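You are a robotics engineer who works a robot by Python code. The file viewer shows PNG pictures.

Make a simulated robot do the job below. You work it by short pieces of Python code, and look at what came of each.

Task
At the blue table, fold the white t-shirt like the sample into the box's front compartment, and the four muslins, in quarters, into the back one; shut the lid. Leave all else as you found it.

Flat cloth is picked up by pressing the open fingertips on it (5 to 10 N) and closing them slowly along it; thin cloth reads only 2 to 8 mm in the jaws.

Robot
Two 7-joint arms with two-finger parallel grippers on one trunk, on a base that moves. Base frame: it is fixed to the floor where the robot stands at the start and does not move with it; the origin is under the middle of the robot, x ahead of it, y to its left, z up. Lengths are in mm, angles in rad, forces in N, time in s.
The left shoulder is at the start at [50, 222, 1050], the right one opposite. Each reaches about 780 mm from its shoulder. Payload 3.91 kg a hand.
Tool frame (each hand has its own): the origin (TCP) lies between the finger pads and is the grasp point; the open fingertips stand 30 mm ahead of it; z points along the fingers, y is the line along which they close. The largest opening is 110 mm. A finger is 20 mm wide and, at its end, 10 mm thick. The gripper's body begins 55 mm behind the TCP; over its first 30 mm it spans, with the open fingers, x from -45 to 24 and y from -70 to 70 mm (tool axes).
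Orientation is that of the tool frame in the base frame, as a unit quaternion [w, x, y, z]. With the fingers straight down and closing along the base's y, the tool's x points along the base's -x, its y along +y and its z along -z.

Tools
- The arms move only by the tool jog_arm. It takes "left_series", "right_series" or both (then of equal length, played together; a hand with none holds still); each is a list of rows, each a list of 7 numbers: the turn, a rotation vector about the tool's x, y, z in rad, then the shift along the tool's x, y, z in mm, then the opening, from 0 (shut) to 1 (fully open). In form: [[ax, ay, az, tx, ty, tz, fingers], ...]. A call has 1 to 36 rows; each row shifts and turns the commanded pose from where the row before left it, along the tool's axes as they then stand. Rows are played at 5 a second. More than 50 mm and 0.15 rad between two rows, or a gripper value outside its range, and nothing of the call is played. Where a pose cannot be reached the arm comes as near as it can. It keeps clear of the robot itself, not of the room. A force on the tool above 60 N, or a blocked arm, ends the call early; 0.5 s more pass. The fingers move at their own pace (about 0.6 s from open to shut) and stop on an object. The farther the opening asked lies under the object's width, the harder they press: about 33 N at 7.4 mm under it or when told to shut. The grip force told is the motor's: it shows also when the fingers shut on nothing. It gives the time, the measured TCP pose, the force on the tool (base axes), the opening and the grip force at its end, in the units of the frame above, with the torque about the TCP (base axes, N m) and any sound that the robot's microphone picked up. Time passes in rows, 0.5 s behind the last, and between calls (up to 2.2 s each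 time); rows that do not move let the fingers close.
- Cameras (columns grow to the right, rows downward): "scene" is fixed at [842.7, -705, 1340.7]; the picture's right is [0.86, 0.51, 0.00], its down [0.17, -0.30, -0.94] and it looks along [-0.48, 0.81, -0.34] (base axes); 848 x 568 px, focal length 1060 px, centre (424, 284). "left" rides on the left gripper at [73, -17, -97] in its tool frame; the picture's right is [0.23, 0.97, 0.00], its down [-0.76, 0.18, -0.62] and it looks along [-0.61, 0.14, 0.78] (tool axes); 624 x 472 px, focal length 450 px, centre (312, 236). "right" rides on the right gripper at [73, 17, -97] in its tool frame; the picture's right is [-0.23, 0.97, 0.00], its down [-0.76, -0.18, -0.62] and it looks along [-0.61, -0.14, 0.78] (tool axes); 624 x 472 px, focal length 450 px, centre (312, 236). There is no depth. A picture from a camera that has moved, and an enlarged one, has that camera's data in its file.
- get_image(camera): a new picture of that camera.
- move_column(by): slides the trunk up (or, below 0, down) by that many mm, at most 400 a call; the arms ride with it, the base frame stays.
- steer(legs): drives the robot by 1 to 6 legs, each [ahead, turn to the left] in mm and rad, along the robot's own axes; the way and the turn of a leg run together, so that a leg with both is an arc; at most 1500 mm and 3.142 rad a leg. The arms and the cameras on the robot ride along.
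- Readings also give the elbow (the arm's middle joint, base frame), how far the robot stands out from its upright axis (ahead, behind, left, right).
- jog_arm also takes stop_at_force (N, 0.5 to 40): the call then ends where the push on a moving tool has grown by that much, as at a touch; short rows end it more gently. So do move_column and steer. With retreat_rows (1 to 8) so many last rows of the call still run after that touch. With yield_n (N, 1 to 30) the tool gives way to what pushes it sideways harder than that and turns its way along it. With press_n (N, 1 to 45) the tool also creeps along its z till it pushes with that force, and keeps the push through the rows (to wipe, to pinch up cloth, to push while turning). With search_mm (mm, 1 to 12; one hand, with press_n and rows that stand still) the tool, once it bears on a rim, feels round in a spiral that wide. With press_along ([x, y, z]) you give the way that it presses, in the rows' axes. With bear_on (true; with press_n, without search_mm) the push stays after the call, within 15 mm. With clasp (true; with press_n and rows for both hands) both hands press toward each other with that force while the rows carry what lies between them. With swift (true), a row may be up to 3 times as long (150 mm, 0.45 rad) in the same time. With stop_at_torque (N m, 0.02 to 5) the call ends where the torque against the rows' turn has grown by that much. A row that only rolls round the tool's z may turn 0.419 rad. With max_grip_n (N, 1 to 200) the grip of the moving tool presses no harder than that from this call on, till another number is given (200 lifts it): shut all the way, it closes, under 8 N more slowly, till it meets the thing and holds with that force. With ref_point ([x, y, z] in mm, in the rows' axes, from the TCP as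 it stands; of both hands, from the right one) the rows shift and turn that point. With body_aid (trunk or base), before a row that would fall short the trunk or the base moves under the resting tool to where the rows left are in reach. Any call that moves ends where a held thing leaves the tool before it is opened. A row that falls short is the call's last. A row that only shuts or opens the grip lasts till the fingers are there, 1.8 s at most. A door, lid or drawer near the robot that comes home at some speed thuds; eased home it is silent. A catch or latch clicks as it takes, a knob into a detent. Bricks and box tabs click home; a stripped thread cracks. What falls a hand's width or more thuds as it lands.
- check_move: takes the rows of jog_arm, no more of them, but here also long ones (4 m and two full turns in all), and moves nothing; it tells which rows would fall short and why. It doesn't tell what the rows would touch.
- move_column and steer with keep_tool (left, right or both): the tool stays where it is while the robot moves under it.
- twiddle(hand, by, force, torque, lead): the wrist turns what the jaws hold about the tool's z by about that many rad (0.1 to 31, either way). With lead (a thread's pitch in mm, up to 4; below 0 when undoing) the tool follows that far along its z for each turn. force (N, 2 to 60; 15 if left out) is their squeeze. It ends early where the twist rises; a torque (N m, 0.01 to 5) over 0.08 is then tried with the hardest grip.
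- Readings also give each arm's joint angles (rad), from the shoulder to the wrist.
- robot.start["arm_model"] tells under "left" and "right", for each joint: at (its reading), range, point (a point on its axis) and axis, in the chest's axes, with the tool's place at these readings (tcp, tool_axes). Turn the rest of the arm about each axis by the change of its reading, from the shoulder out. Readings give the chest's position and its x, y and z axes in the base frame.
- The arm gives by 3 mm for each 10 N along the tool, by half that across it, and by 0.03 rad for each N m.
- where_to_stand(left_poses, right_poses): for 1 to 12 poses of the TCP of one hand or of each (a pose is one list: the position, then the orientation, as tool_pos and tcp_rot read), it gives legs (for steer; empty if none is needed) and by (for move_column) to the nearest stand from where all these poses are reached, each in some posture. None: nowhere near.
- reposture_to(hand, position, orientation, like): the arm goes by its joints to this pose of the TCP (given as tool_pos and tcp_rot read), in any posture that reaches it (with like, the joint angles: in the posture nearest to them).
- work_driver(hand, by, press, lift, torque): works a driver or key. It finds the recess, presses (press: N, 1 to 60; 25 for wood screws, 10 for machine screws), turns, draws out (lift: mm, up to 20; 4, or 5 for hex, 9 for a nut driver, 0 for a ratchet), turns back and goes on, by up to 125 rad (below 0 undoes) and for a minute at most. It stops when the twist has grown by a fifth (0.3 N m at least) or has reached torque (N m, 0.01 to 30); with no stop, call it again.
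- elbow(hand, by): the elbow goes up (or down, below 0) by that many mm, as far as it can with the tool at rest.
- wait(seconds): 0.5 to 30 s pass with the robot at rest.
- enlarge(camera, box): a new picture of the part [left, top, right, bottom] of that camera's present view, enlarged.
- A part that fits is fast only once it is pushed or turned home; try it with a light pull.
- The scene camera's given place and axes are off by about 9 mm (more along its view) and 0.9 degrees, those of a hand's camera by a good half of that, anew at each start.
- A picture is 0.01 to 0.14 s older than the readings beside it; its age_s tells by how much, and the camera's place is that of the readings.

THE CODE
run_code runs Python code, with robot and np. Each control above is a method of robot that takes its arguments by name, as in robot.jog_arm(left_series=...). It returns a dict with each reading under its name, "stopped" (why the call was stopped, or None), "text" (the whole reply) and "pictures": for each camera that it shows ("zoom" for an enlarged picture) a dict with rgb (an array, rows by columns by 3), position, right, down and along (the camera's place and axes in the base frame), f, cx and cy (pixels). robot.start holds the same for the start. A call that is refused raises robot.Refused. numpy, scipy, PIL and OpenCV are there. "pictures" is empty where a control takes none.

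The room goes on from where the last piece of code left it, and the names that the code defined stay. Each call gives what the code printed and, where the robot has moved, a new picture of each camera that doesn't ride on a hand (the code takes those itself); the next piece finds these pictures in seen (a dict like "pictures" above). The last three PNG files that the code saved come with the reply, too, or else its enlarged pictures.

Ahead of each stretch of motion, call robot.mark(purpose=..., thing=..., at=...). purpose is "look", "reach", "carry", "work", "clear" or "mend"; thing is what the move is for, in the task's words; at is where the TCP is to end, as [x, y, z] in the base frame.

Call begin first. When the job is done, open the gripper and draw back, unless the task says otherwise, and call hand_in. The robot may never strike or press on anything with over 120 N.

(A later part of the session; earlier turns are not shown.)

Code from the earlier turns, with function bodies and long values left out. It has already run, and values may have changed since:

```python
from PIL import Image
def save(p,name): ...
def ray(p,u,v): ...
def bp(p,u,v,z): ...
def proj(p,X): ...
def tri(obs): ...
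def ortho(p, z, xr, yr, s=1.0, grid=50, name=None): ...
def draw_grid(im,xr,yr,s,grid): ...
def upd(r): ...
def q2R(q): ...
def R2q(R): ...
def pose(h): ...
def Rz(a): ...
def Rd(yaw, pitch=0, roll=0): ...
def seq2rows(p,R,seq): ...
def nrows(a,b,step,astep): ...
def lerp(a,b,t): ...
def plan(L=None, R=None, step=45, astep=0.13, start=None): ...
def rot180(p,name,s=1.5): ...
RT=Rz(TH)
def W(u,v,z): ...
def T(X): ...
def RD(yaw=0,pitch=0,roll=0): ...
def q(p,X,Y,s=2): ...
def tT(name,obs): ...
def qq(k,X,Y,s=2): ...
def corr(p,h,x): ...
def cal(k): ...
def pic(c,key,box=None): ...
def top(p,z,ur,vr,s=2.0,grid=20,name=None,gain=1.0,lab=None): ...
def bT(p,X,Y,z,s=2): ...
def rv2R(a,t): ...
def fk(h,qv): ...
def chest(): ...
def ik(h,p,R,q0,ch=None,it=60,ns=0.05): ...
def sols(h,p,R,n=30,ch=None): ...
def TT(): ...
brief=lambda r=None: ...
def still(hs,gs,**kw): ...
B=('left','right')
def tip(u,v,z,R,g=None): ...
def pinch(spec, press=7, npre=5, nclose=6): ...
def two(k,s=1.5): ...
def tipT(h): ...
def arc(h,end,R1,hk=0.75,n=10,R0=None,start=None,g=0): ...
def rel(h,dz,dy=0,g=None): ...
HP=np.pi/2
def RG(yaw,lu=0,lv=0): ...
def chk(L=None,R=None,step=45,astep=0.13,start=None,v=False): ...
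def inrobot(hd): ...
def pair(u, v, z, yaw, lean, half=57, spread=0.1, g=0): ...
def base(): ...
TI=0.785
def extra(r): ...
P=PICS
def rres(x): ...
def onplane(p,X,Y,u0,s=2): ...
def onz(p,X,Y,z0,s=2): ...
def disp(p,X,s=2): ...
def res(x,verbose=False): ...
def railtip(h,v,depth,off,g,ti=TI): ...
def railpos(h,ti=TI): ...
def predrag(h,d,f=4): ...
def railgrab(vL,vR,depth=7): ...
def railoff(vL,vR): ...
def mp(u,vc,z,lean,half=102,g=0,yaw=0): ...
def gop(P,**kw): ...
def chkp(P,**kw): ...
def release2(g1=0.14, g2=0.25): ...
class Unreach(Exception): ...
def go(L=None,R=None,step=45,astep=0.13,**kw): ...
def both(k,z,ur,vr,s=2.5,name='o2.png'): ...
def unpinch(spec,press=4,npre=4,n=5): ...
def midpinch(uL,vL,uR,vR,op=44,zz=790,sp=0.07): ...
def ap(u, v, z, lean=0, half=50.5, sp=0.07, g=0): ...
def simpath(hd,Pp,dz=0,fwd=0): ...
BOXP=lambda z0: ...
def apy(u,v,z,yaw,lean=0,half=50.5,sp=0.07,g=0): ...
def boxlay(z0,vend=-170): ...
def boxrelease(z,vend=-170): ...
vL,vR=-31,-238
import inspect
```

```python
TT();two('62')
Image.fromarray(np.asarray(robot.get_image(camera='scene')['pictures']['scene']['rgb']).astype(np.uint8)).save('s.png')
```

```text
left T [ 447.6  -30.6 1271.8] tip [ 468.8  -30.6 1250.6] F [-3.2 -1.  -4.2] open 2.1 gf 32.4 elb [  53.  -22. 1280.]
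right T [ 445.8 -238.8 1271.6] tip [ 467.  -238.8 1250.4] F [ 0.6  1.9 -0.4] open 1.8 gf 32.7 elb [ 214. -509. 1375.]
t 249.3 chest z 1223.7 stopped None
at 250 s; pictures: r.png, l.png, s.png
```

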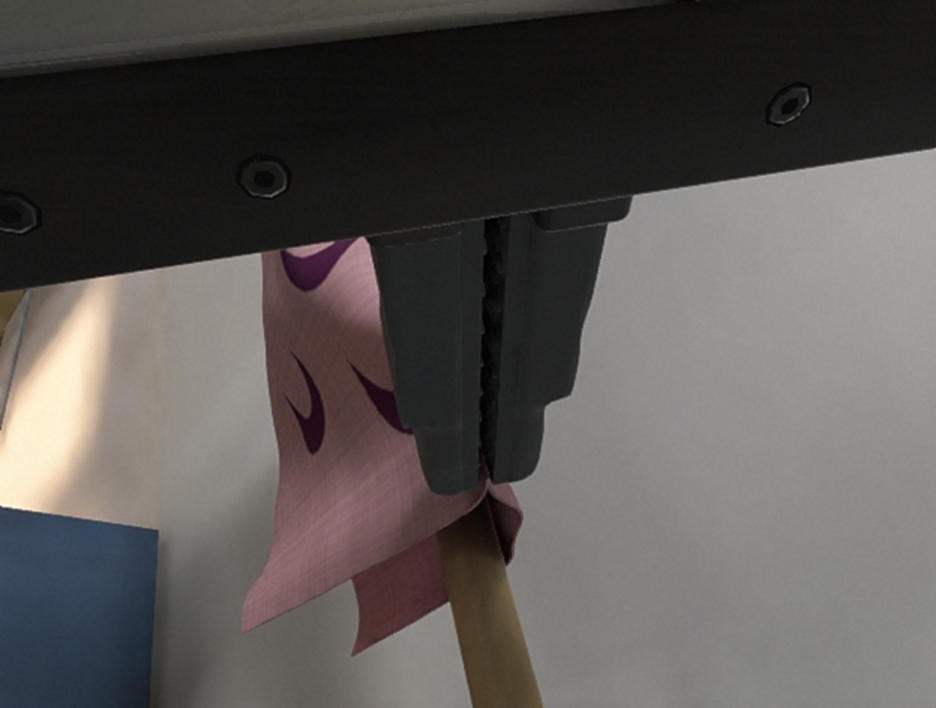

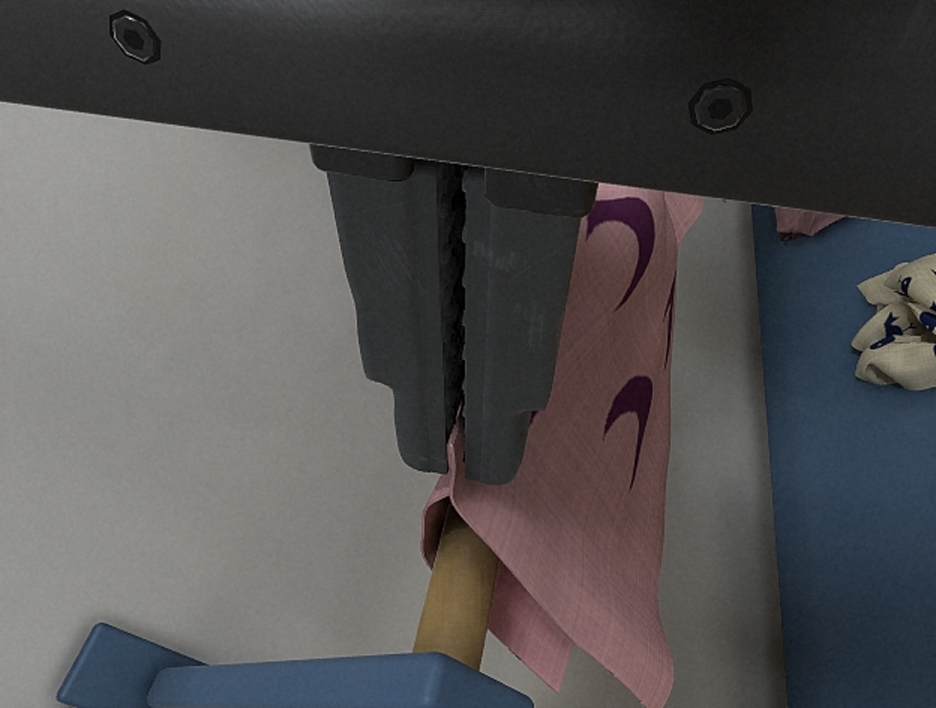

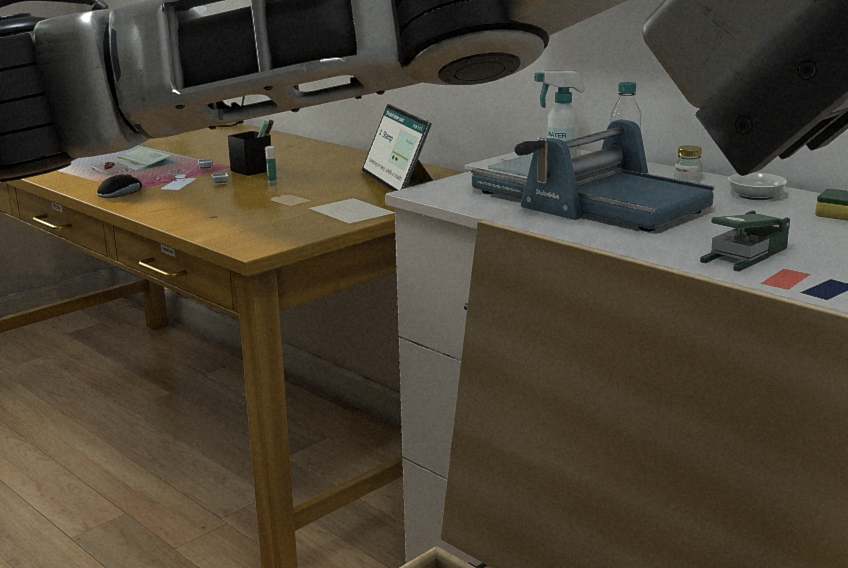

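```python
Pth=[mp(440,-134.7,1295,TI,104),mp(385,-140,1315,0.75,104),mp(330,-185,1270,0.65,104,yaw=0.1),mp(255,-310,1160,0.45,103.5,yaw=0.36)]
if chkp(Pth,step=[25,30,40,45],v=True):
    robot.mark(purpose='carry',thing='pink muslin',at=[float(x) for x in W(270,-480,820)])
    gop(Pth,step=[25,30,40,45],max_grip_n=200)
    two('63')
```

```text
chk 13 every row is in reach
left T [ 205.3 -216.6 1187.7] tip [ 217.5 -211.9 1160.7] F [-0.2  0.6 -1.8] open 2.1 gf 32.8 elb [  13.   12. 1299.]
right T [ 279.8 -412.1 1187. ] tip [ 292.  -407.4 1160. ] F [ 1.2 -1.3  0.9] open 1.8 gf 32.4 elb [ 228. -730. 1360.]
t 253.4 chest z 1221.9 stopped None
at 255 s; pictures: scene, r.png, l.png
```

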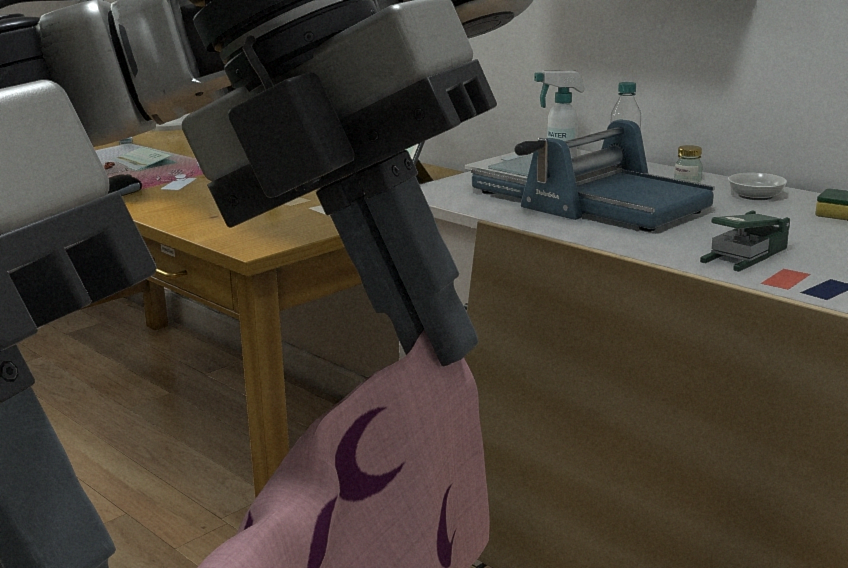

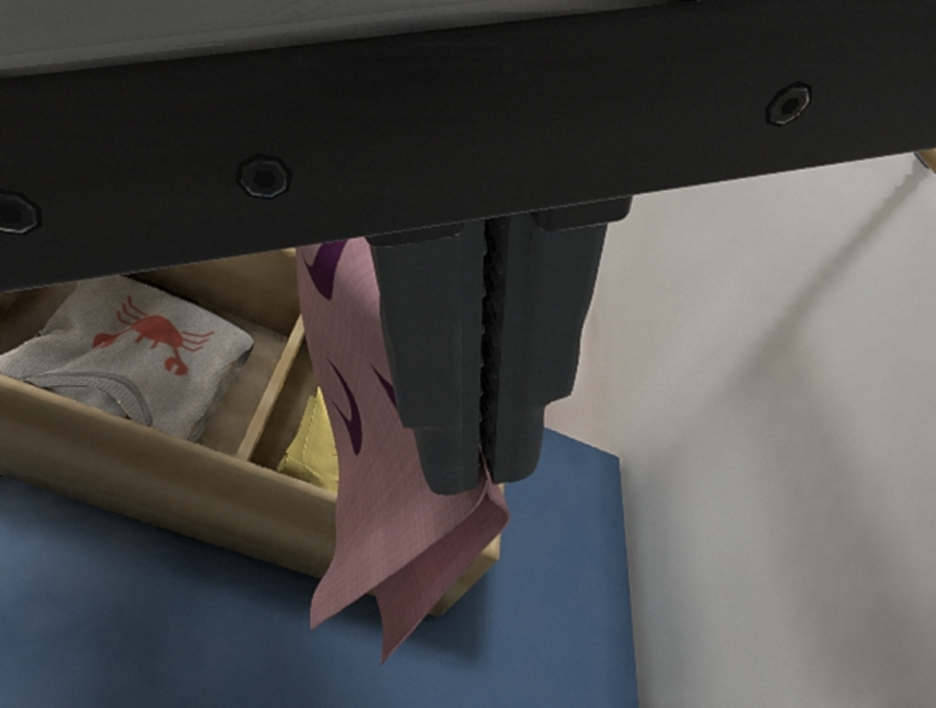

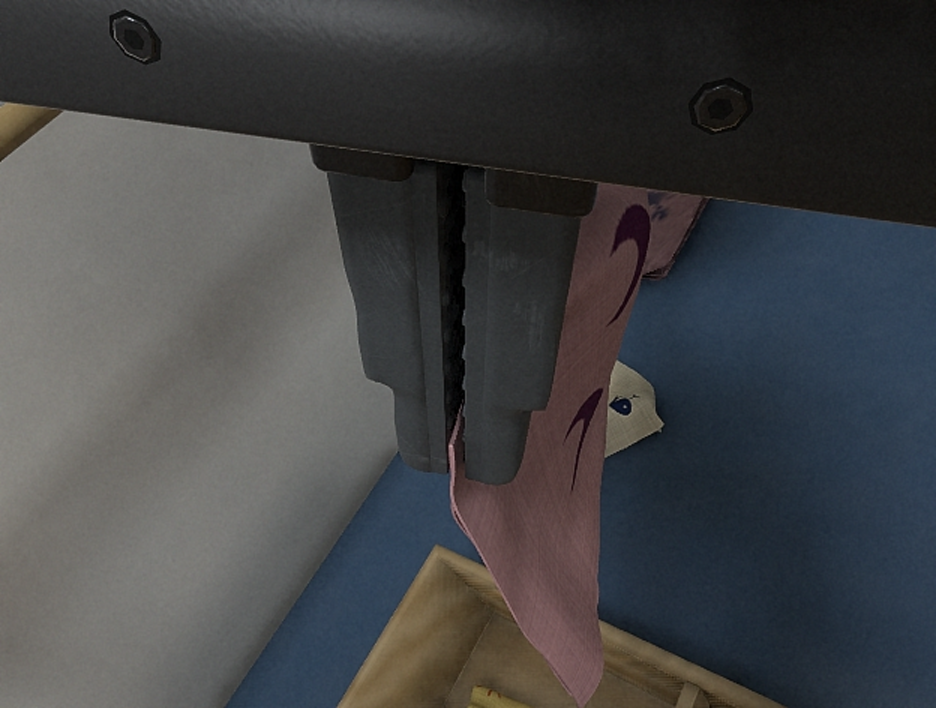

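```python
r=upd(robot.steer(legs=[[0,-0.363]]));extra(r);TT();base()
Pth=[mp(165,-480,1000,0.2,103.5),mp(146,-480,935,0.1,103.5),mp(153,-480,900,0.05,103.5),mp(172,-480,872,0,103.5),mp(220,-480,828,-0.15,103.5),mp(262,-480,798,-0.3,103.5),mp(275,-480,789,-0.35,103.5)]
chkp(Pth,v=True)
two('64')
```

```text
left T [ 260.7 -353.3 1187.7] tip [ 273.8 -353.4 1160.7] F [-0.3 -0.5 -2.4] open 2.1 gf 33.3 elb [ 161.  -72. 1299.]
right T [ 260.8 -563.3 1187.3] tip [ 273.9 -563.2 1160.3] F [-0.   0.1  2.6] open 1.8 gf 33.4 elb [  99. -842. 1360.]
t 257.1 chest z 1221.9 stopped None
base [-141. -437.] -0.002 chest [-140. -435. 1222.] [-464.0, 19.0]
chk 14 every row is in reach
at 257 s; pictures: scene, r.png, l.png
```

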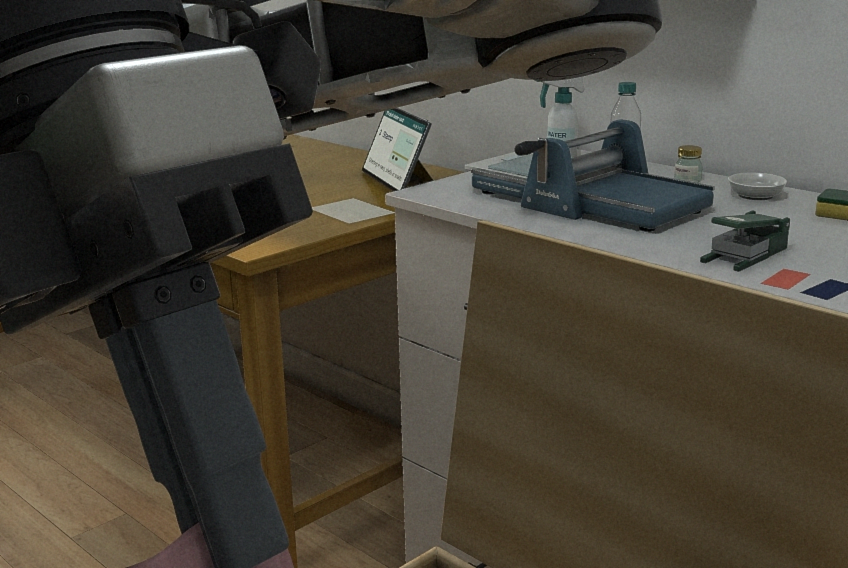

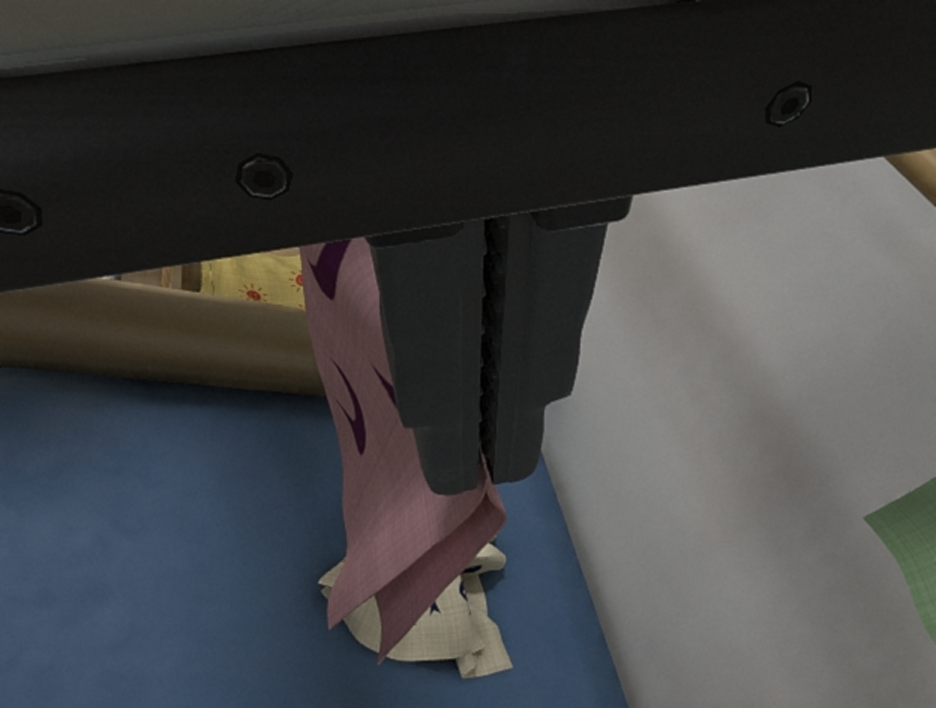

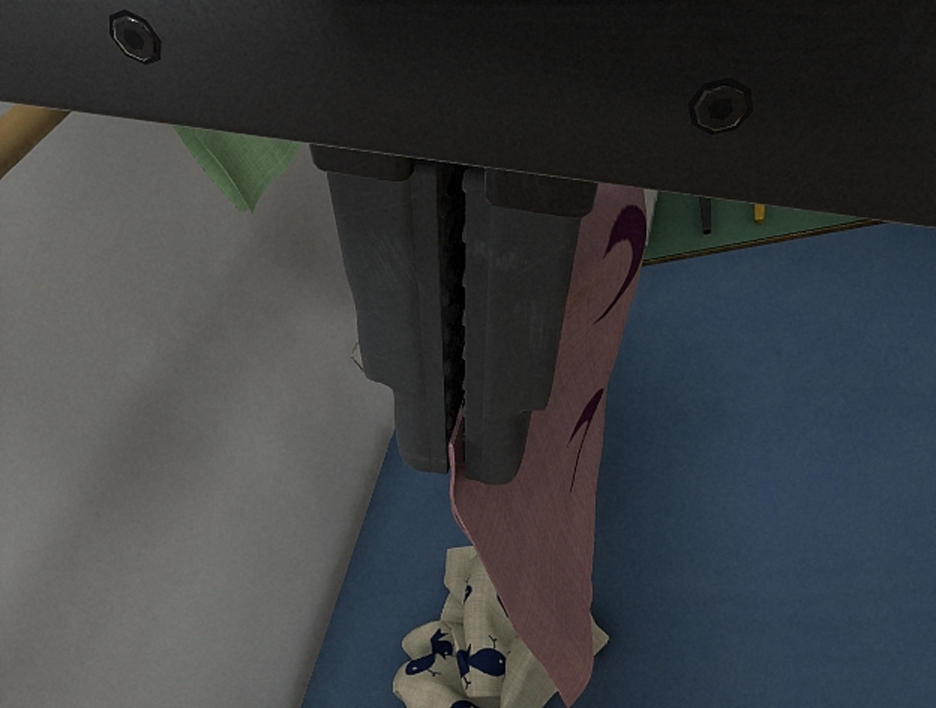

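```python
gop(Pth,step=[45,35,18,17,20,20,12]);two('65')
```

```text
left T [ 285.  -376.7  817.3] tip [ 274.7 -376.7  789.1] F [-1.   0.   0.1] open 2.1 gf 32.9 elb [ 180. -169. 1102.]
right T [ 284.1 -584.   816.8] tip [ 273.8 -584.   788.6] F [-0.7 -1.2  2.2] open 1.8 gf 33.1 elb [ 181. -759. 1153.]
t 262.0 chest z 1222.0 stopped None
at 262 s; pictures: scene, r.png, l.png
```

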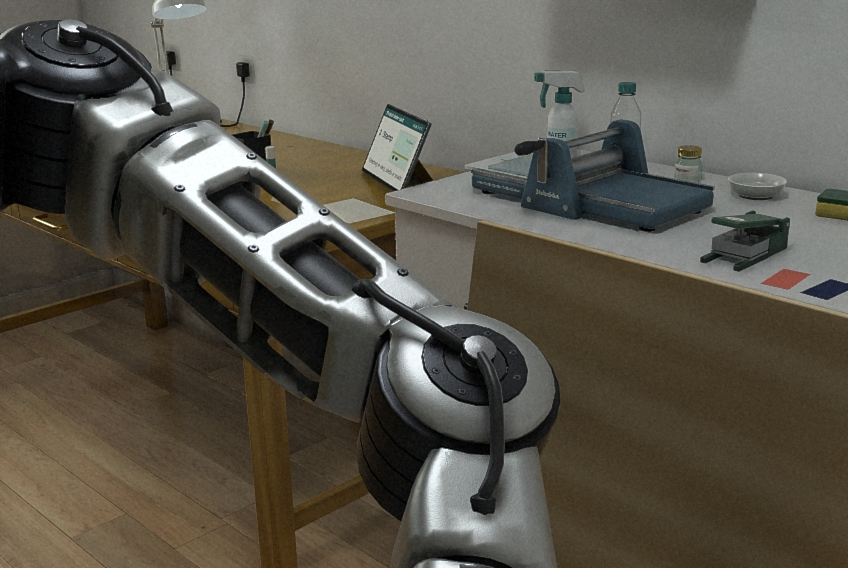

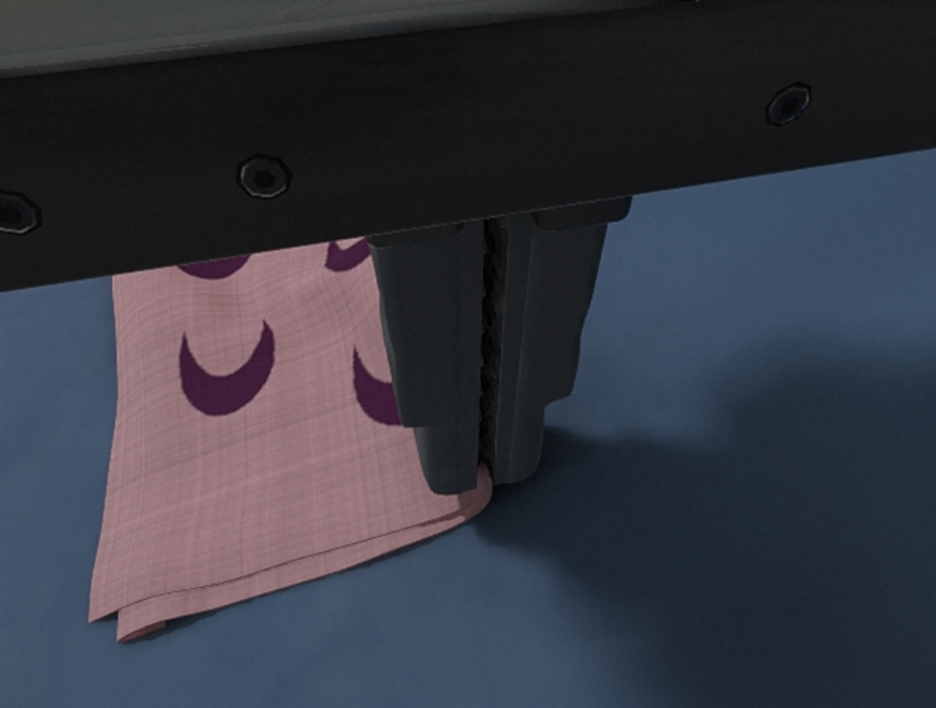

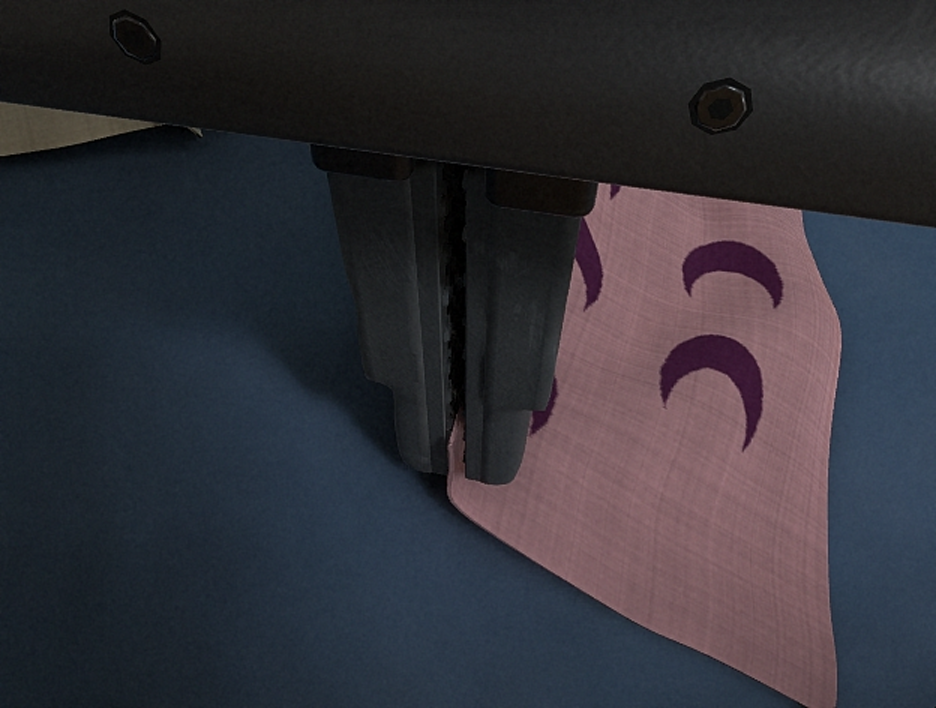

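```python
def release3(g1=0.14,g2=0.25):
    L=[rel('left',-2,-5,g1),rel('left',-14,-9,g2),rel('left',-45,-10,0.4)]
    R=[rel('right',-2,5,g1),rel('right',-14,9,g2),rel('right',-45,10,0.4)]
    return L,R
L,R=release3()
print([T(x[0]).round(0) for x in L],[T(x[0]).round(0) for x in R])
L+=[tip(235,-385,880,RG(-HP+0.4,-0.15),0.4),tip(175,-420,915,RG(-0.6,0),0.4),tip(145,-478,915,RG(0,0.07),0.4)]
R+=[tip(290,-578,880,RG(HP+0.4,-0.2),0.4),tip(300,-540,915,RG(np.pi-0.6,-0.1),0.4),tip(290,-482,915,RG(np.pi,-0.07),0.4)]
if chk(L,R,step=[15,15,30,45,45,45],v=True):
    robot.mark(purpose='clear',thing='pink muslin',at=[float(x) for x in W(220,-480,945)])
    go(L,R,step=[15,15,30,45,45,45]);two('66');both('66',783,(120,320),(-630,-330),2.0)
```

```text
[array([ 281., -377.,  821.]), array([ 281., -377.,  834.]), array([ 291., -377.,  863.])] [array([ 280., -584.,  820.]), array([ 280., -584.,  833.]), array([ 290., -584.,  863.])]
chk 18 every row is in reach
left T [ 143.6 -479.1  944.7] tip [ 145.8 -479.   914.8] F [ 0.8  0.3 -0.2] open 44.1 gf 0.0 elb [ 196. -199. 1141.]
right T [ 293.6 -482.   945. ] tip [ 291.4 -482.2  915.1] F [ 1.6 -0.   0.8] open 43.9 gf 0.2 elb [ 197. -733. 1221.]
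t 266.2 chest z 1222.9 stopped None
at 266 s; pictures: scene, r.png, l.png, o2.png
```

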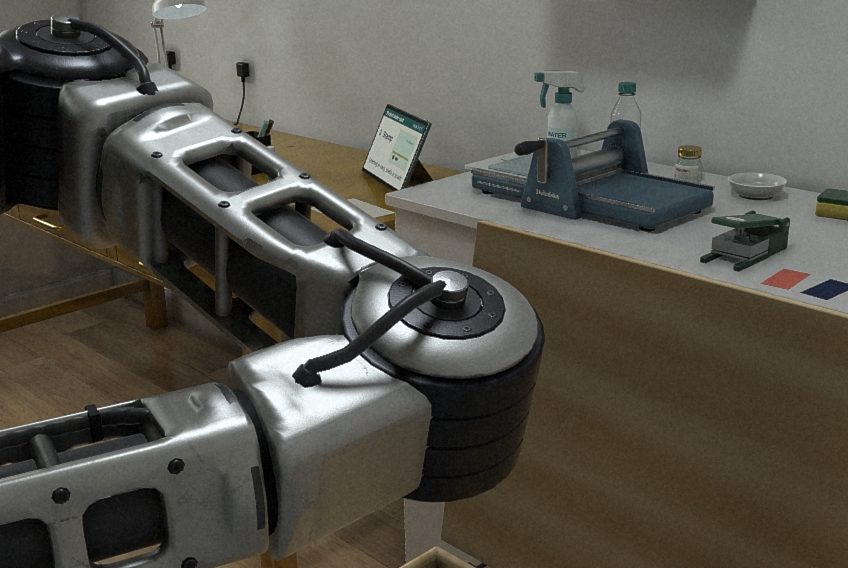

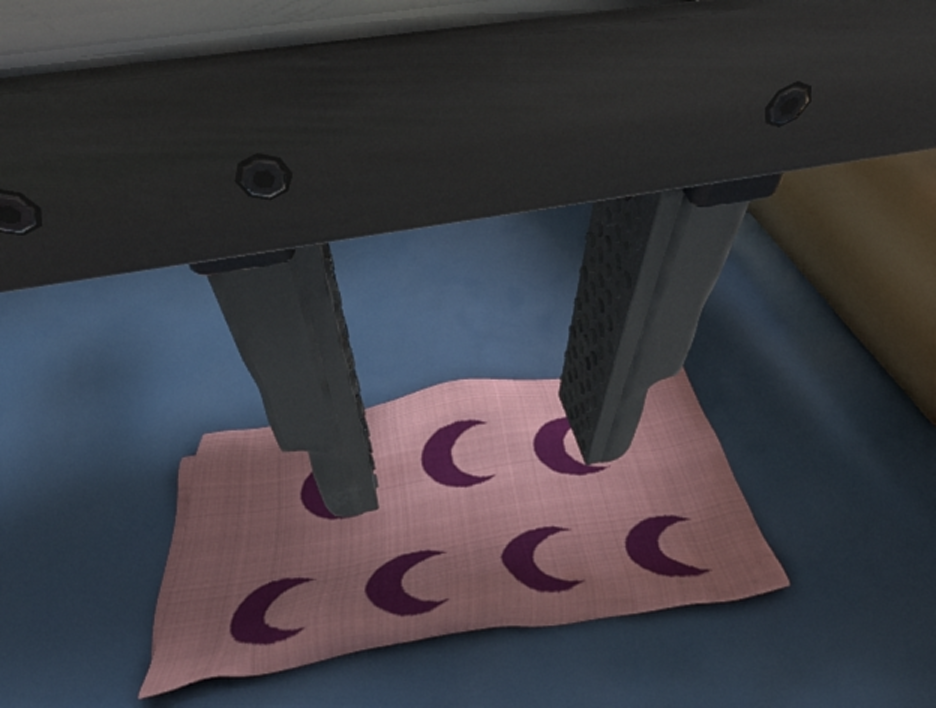

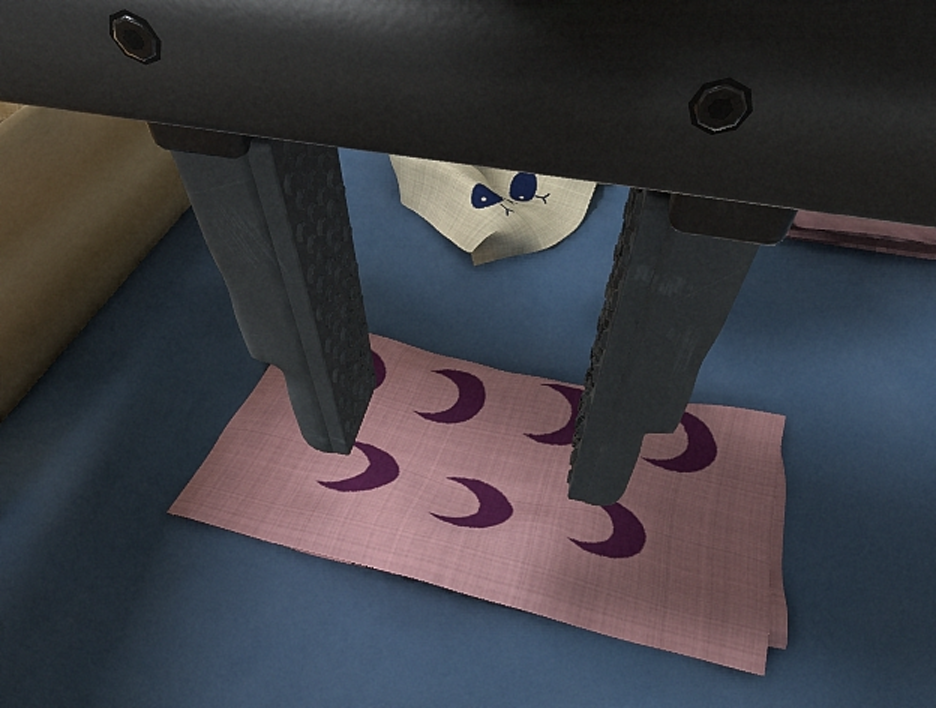

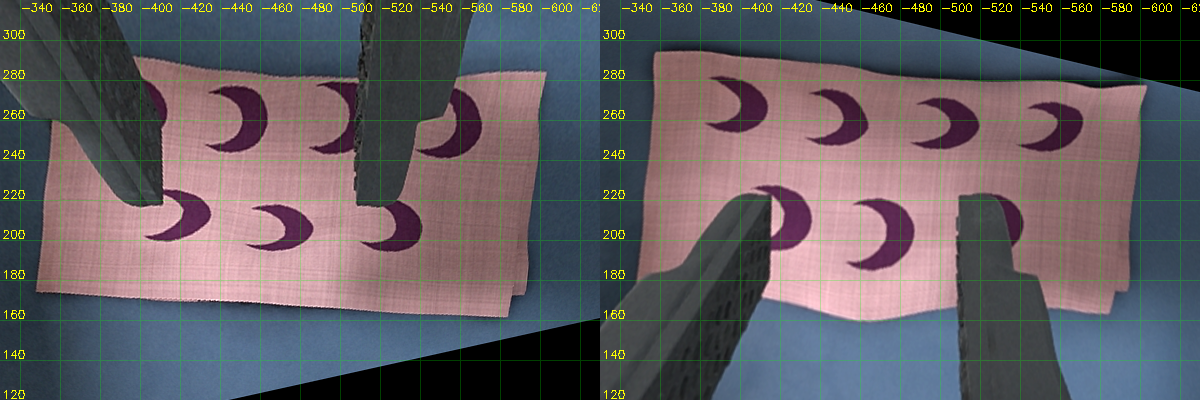

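```python
p=P['l66'];H,Wd=np.asarray(p['rgb']).shape[:2]
def zbox(X0,Y0,X1,Y1,s=1.5,W_=624,H_=472): return [W_-X1/s,H_-Y1/s,W_-X0/s,H_-Y0/s]
z=pic('left','l66z',zbox(150,440,600,660));rot180(z,'l.png',1.5)
z=pic('right','r66z',zbox(300,320,640,520));rot180(z,'r.png',1.5)
for nm,(a,b) in {'near-left':((167,514),(686,372)),'near-right':((765,675),(203,434)),'far-right':((785,414),(138,698))}.items():
    tT(nm,[q(P['l66'],*a,1.5),q(P['r66'],*b,1.5)])
print(bT(P['r66'],790,586,785,1.5), bT(P['l66'],787,649,782,1.5))
```

```text
near-left [ 177. -344.  776.] [(0.0, 0.0), (0.0, -0.0)]
near-right [ 162. -585.  782.] [(-0.6, -0.1), (-0.4, -0.0)]
far-right [ 279. -601.  789.] [(-0.5, 0.0), (-0.6, 0.1)]
[ 294.87 -359.01  785.  ] [ 173.25 -593.08  782.  ]
at 266 s; pictures: l.png, r.png
```

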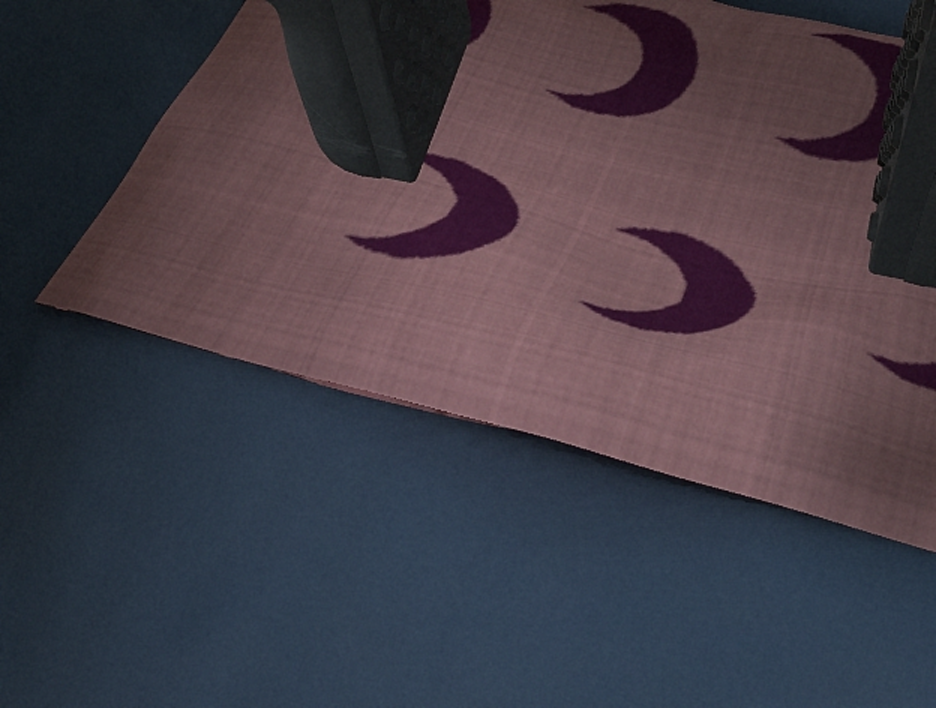

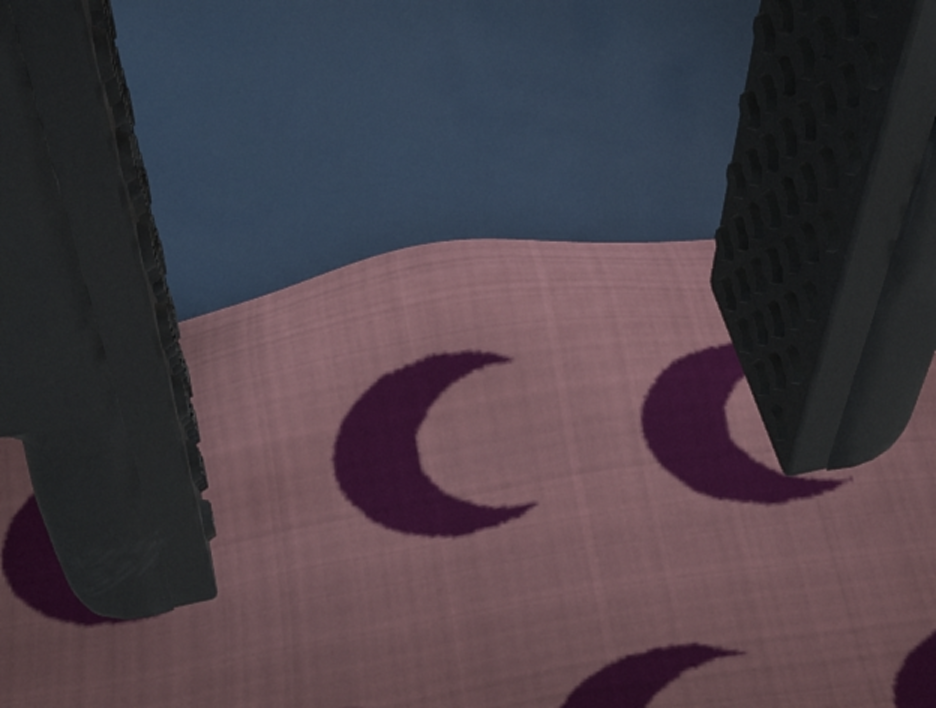

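```python
def midpinch(uL,vL,uR,vR,op=44,zz=790,sp=0.07,dry=False):
    yaw=np.arctan2(vR-vL,uR-uL)
    RL=RT@Rz(yaw)@RT.T@RG(0,sp);RR=RT@Rz(yaw)@RT.T@RG(np.pi,-sp);g=op/110
    Lw=[tip(uL-4,vL,830,RL,g),tip(uL,vL,zz,RL,g)];Rw=[tip(uR+4,vR,830,RR,g),tip(uR,vR,zz,RR,g)]
    if dry: return chk(Lw,Rw,step=[35,20],v=True)
    go(Lw,Rw,step=[35,20],quiet=True)
    pinch({'left':(op,0),'right':(op,0)},npre=7,press=7)
for sp in (0.07,0.1,0.13): print(sp,midpinch(184,-464,273,-474,sp=sp,dry=True))
```

```text
chk 6 every row is in reach
0.07 True
chk 6 every row is in reach
0.1 True
chk 6 every row is in reach
0.13 True
at 266 s; pictures: scene
```

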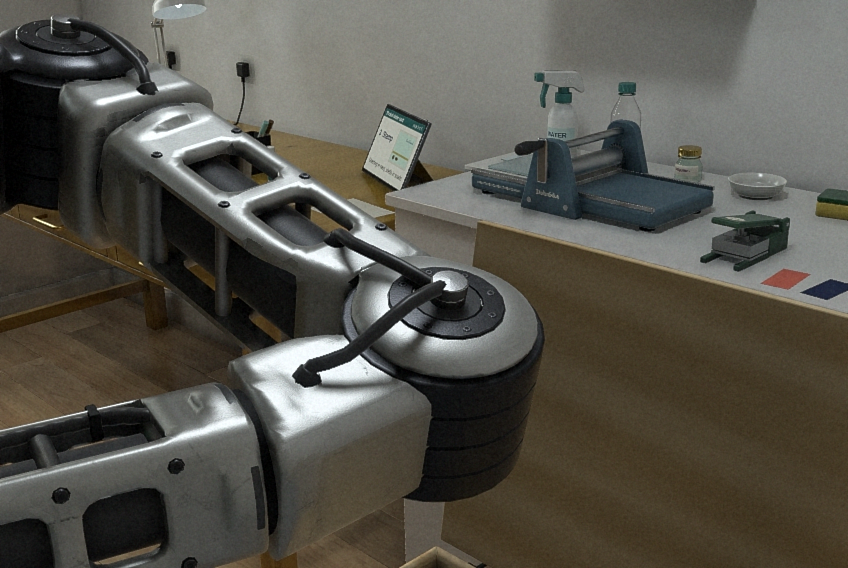

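```python
robot.mark(purpose='reach',thing='pink muslin',at=[float(x) for x in W(228,-469,812)])
midpinch(183,-464,274,-474,sp=0.085);two('67')
```

```text
left T [ 181.1 -464.   812.5] tip [ 183.6 -464.2  782.6] F [-0.2 -1.1  6.9] open 9.2 gf 32.6 elb [ 176. -187. 1087.]
right T [ 275.7 -473.2  811.5] tip [ 273.3 -472.8  781.6] F [ 0.8 -2.9  7.7] open 0.0 gf 0.7 elb [ 193. -706. 1144.]
t 276.8 chest z 1221.9 stopped None
at 277 s; pictures: scene, r.png, l.png
```

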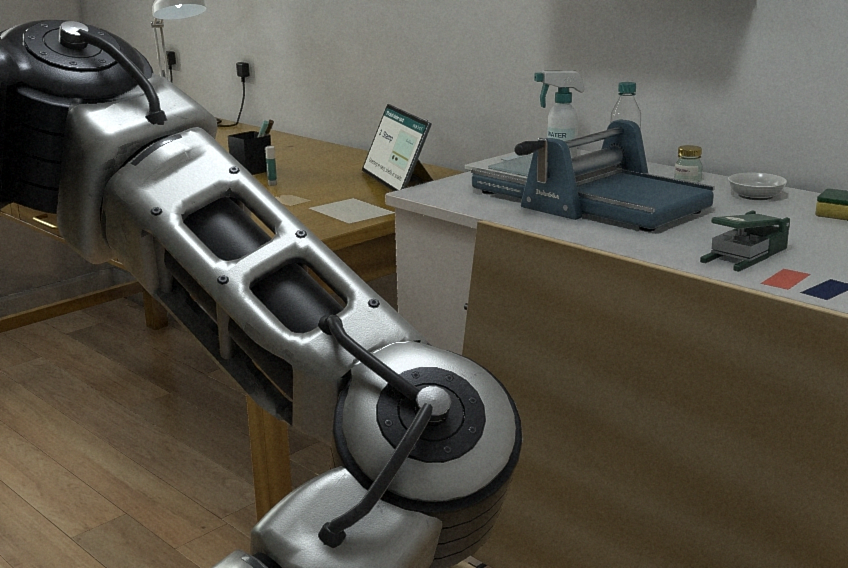

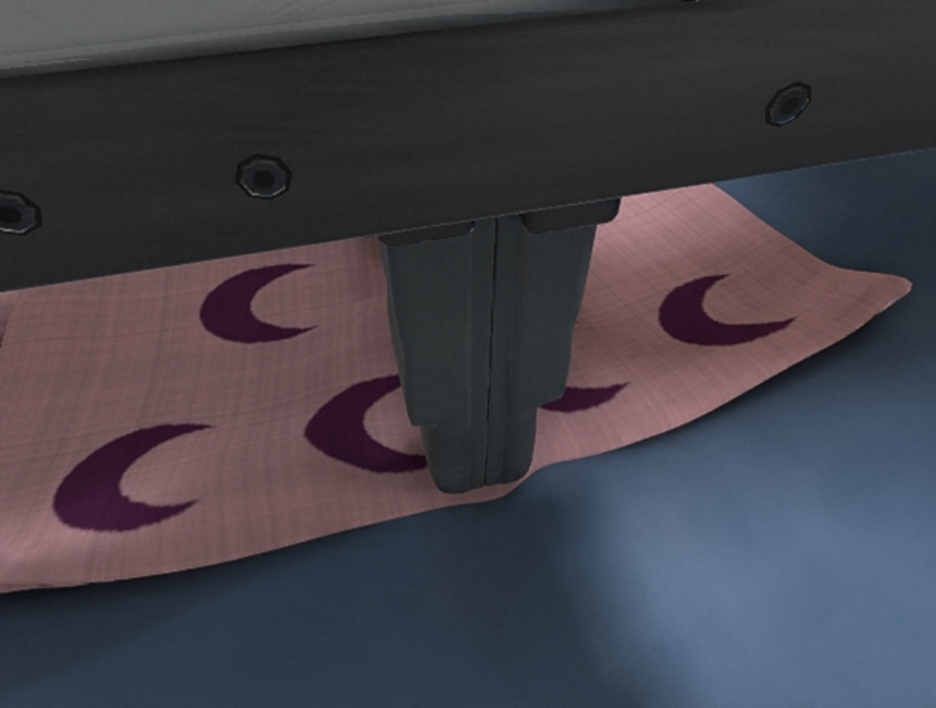

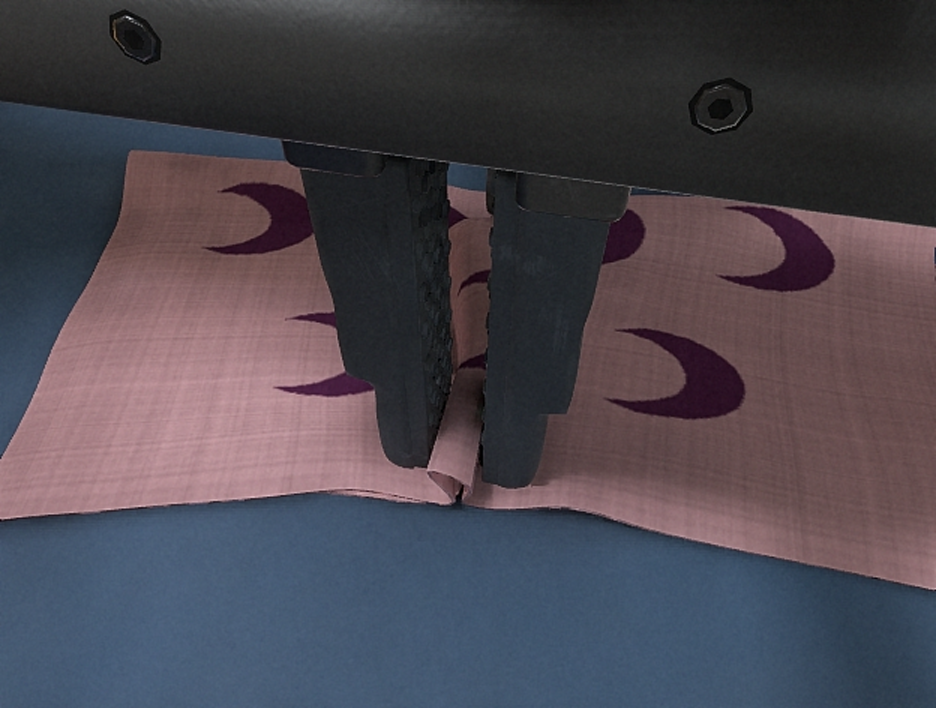

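```python
z=pic('left','l67z',zbox(370,390,560,540));rot180(z,'l.png',1.5)
z=pic('right','r67z',zbox(380,400,600,560));rot180(z,'r.png',1.5)
both('67',783,(140,310),(-620,-340),2.2)
```

```text
at 277 s; pictures: l.png, r.png, o2.png
```

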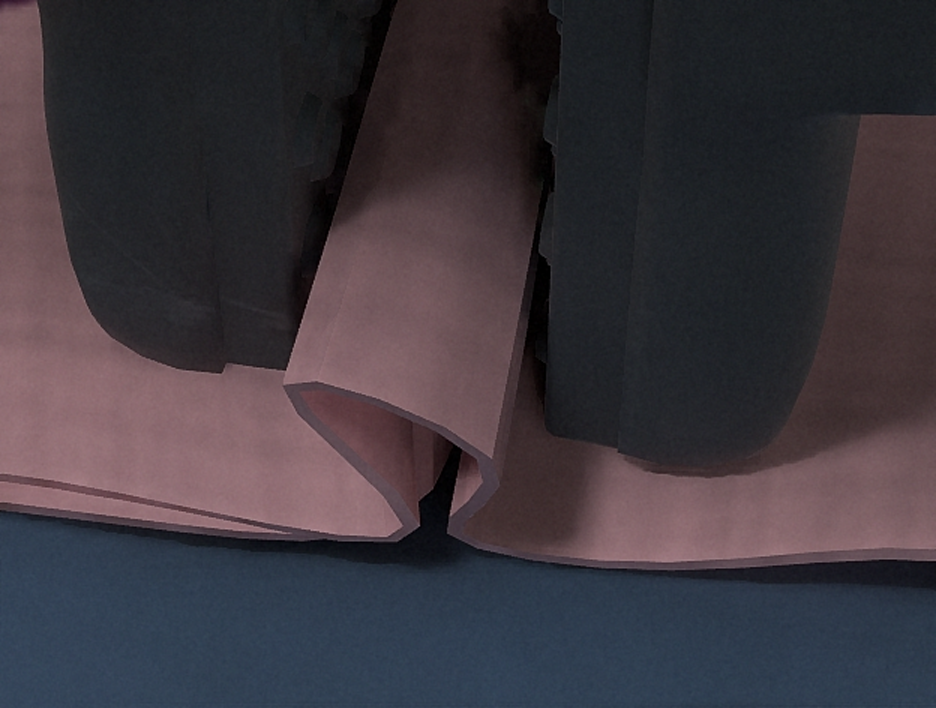

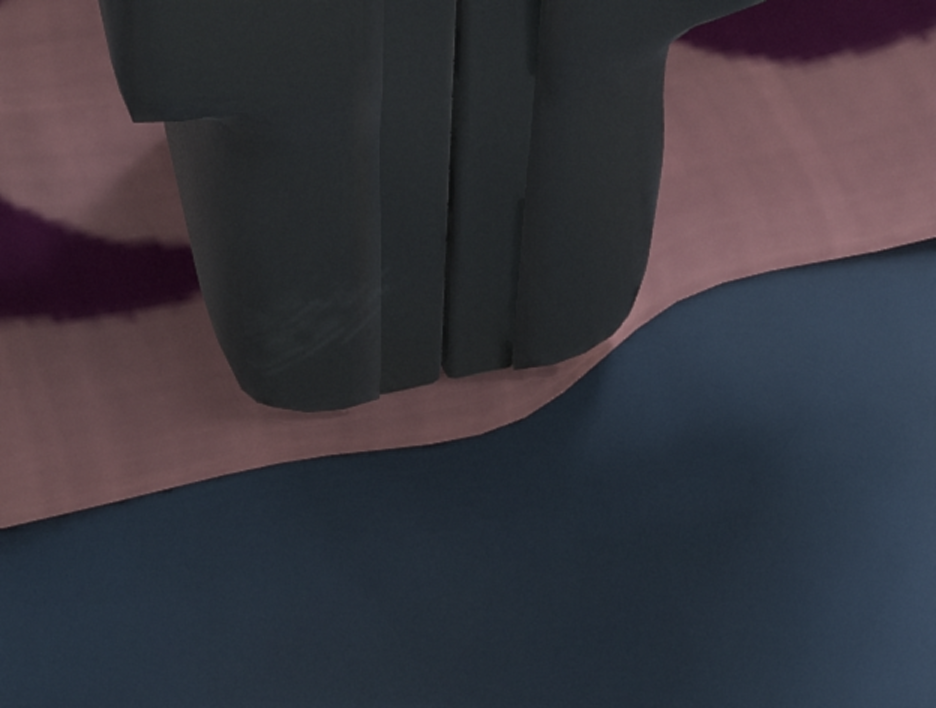

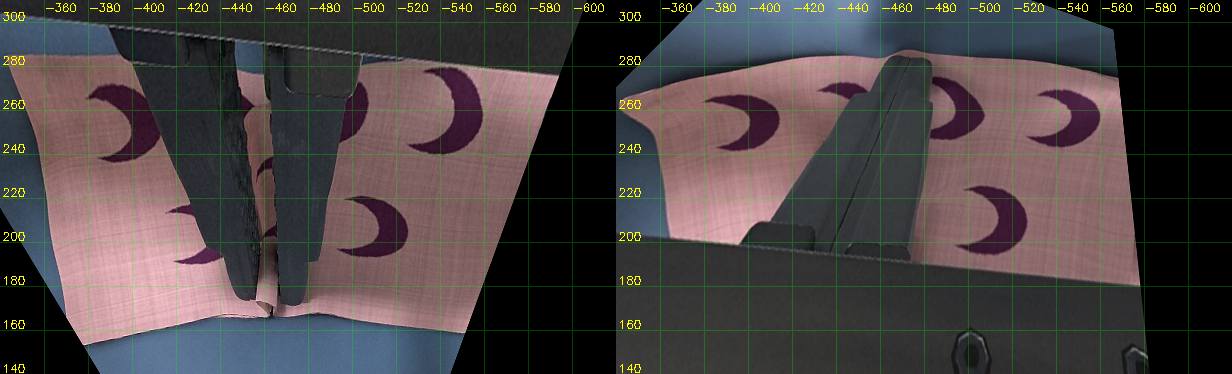

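```python
robot.mark(purpose='mend',thing='pink muslin',at=[float(x) for x in W(268,-475,822)])
yaw=-0.1
RR=RT@Rz(yaw)@RT.T@RG(np.pi,-0.12)
go(None,[tip(272,-473,790,pose('right')[1],0),tip(267,-475,796,RR,52/110),tip(264,-475,794,RR,52/110),tip(264,-475,794,RR,52/110)],step=10)
two('68');both('68',783,(140,310),(-620,-340),2.2)
```

```text
left T [ 181.2 -464.   812.5] tip [ 183.7 -464.2  782.6] F [-0.6 -1.1  7.2] open 9.2 gf 32.8 elb [ 176. -187. 1087.]
right T [ 267.7 -475.8  822.4] tip [ 264.1 -475.3  792.6] F [1.5 1.1 2.7] open 52.4 gf 0.1 elb [ 193. -713. 1148.]
t 277.7 chest z 1221.8 stopped None
at 278 s; pictures: scene, r.png, l.png, o2.png
```

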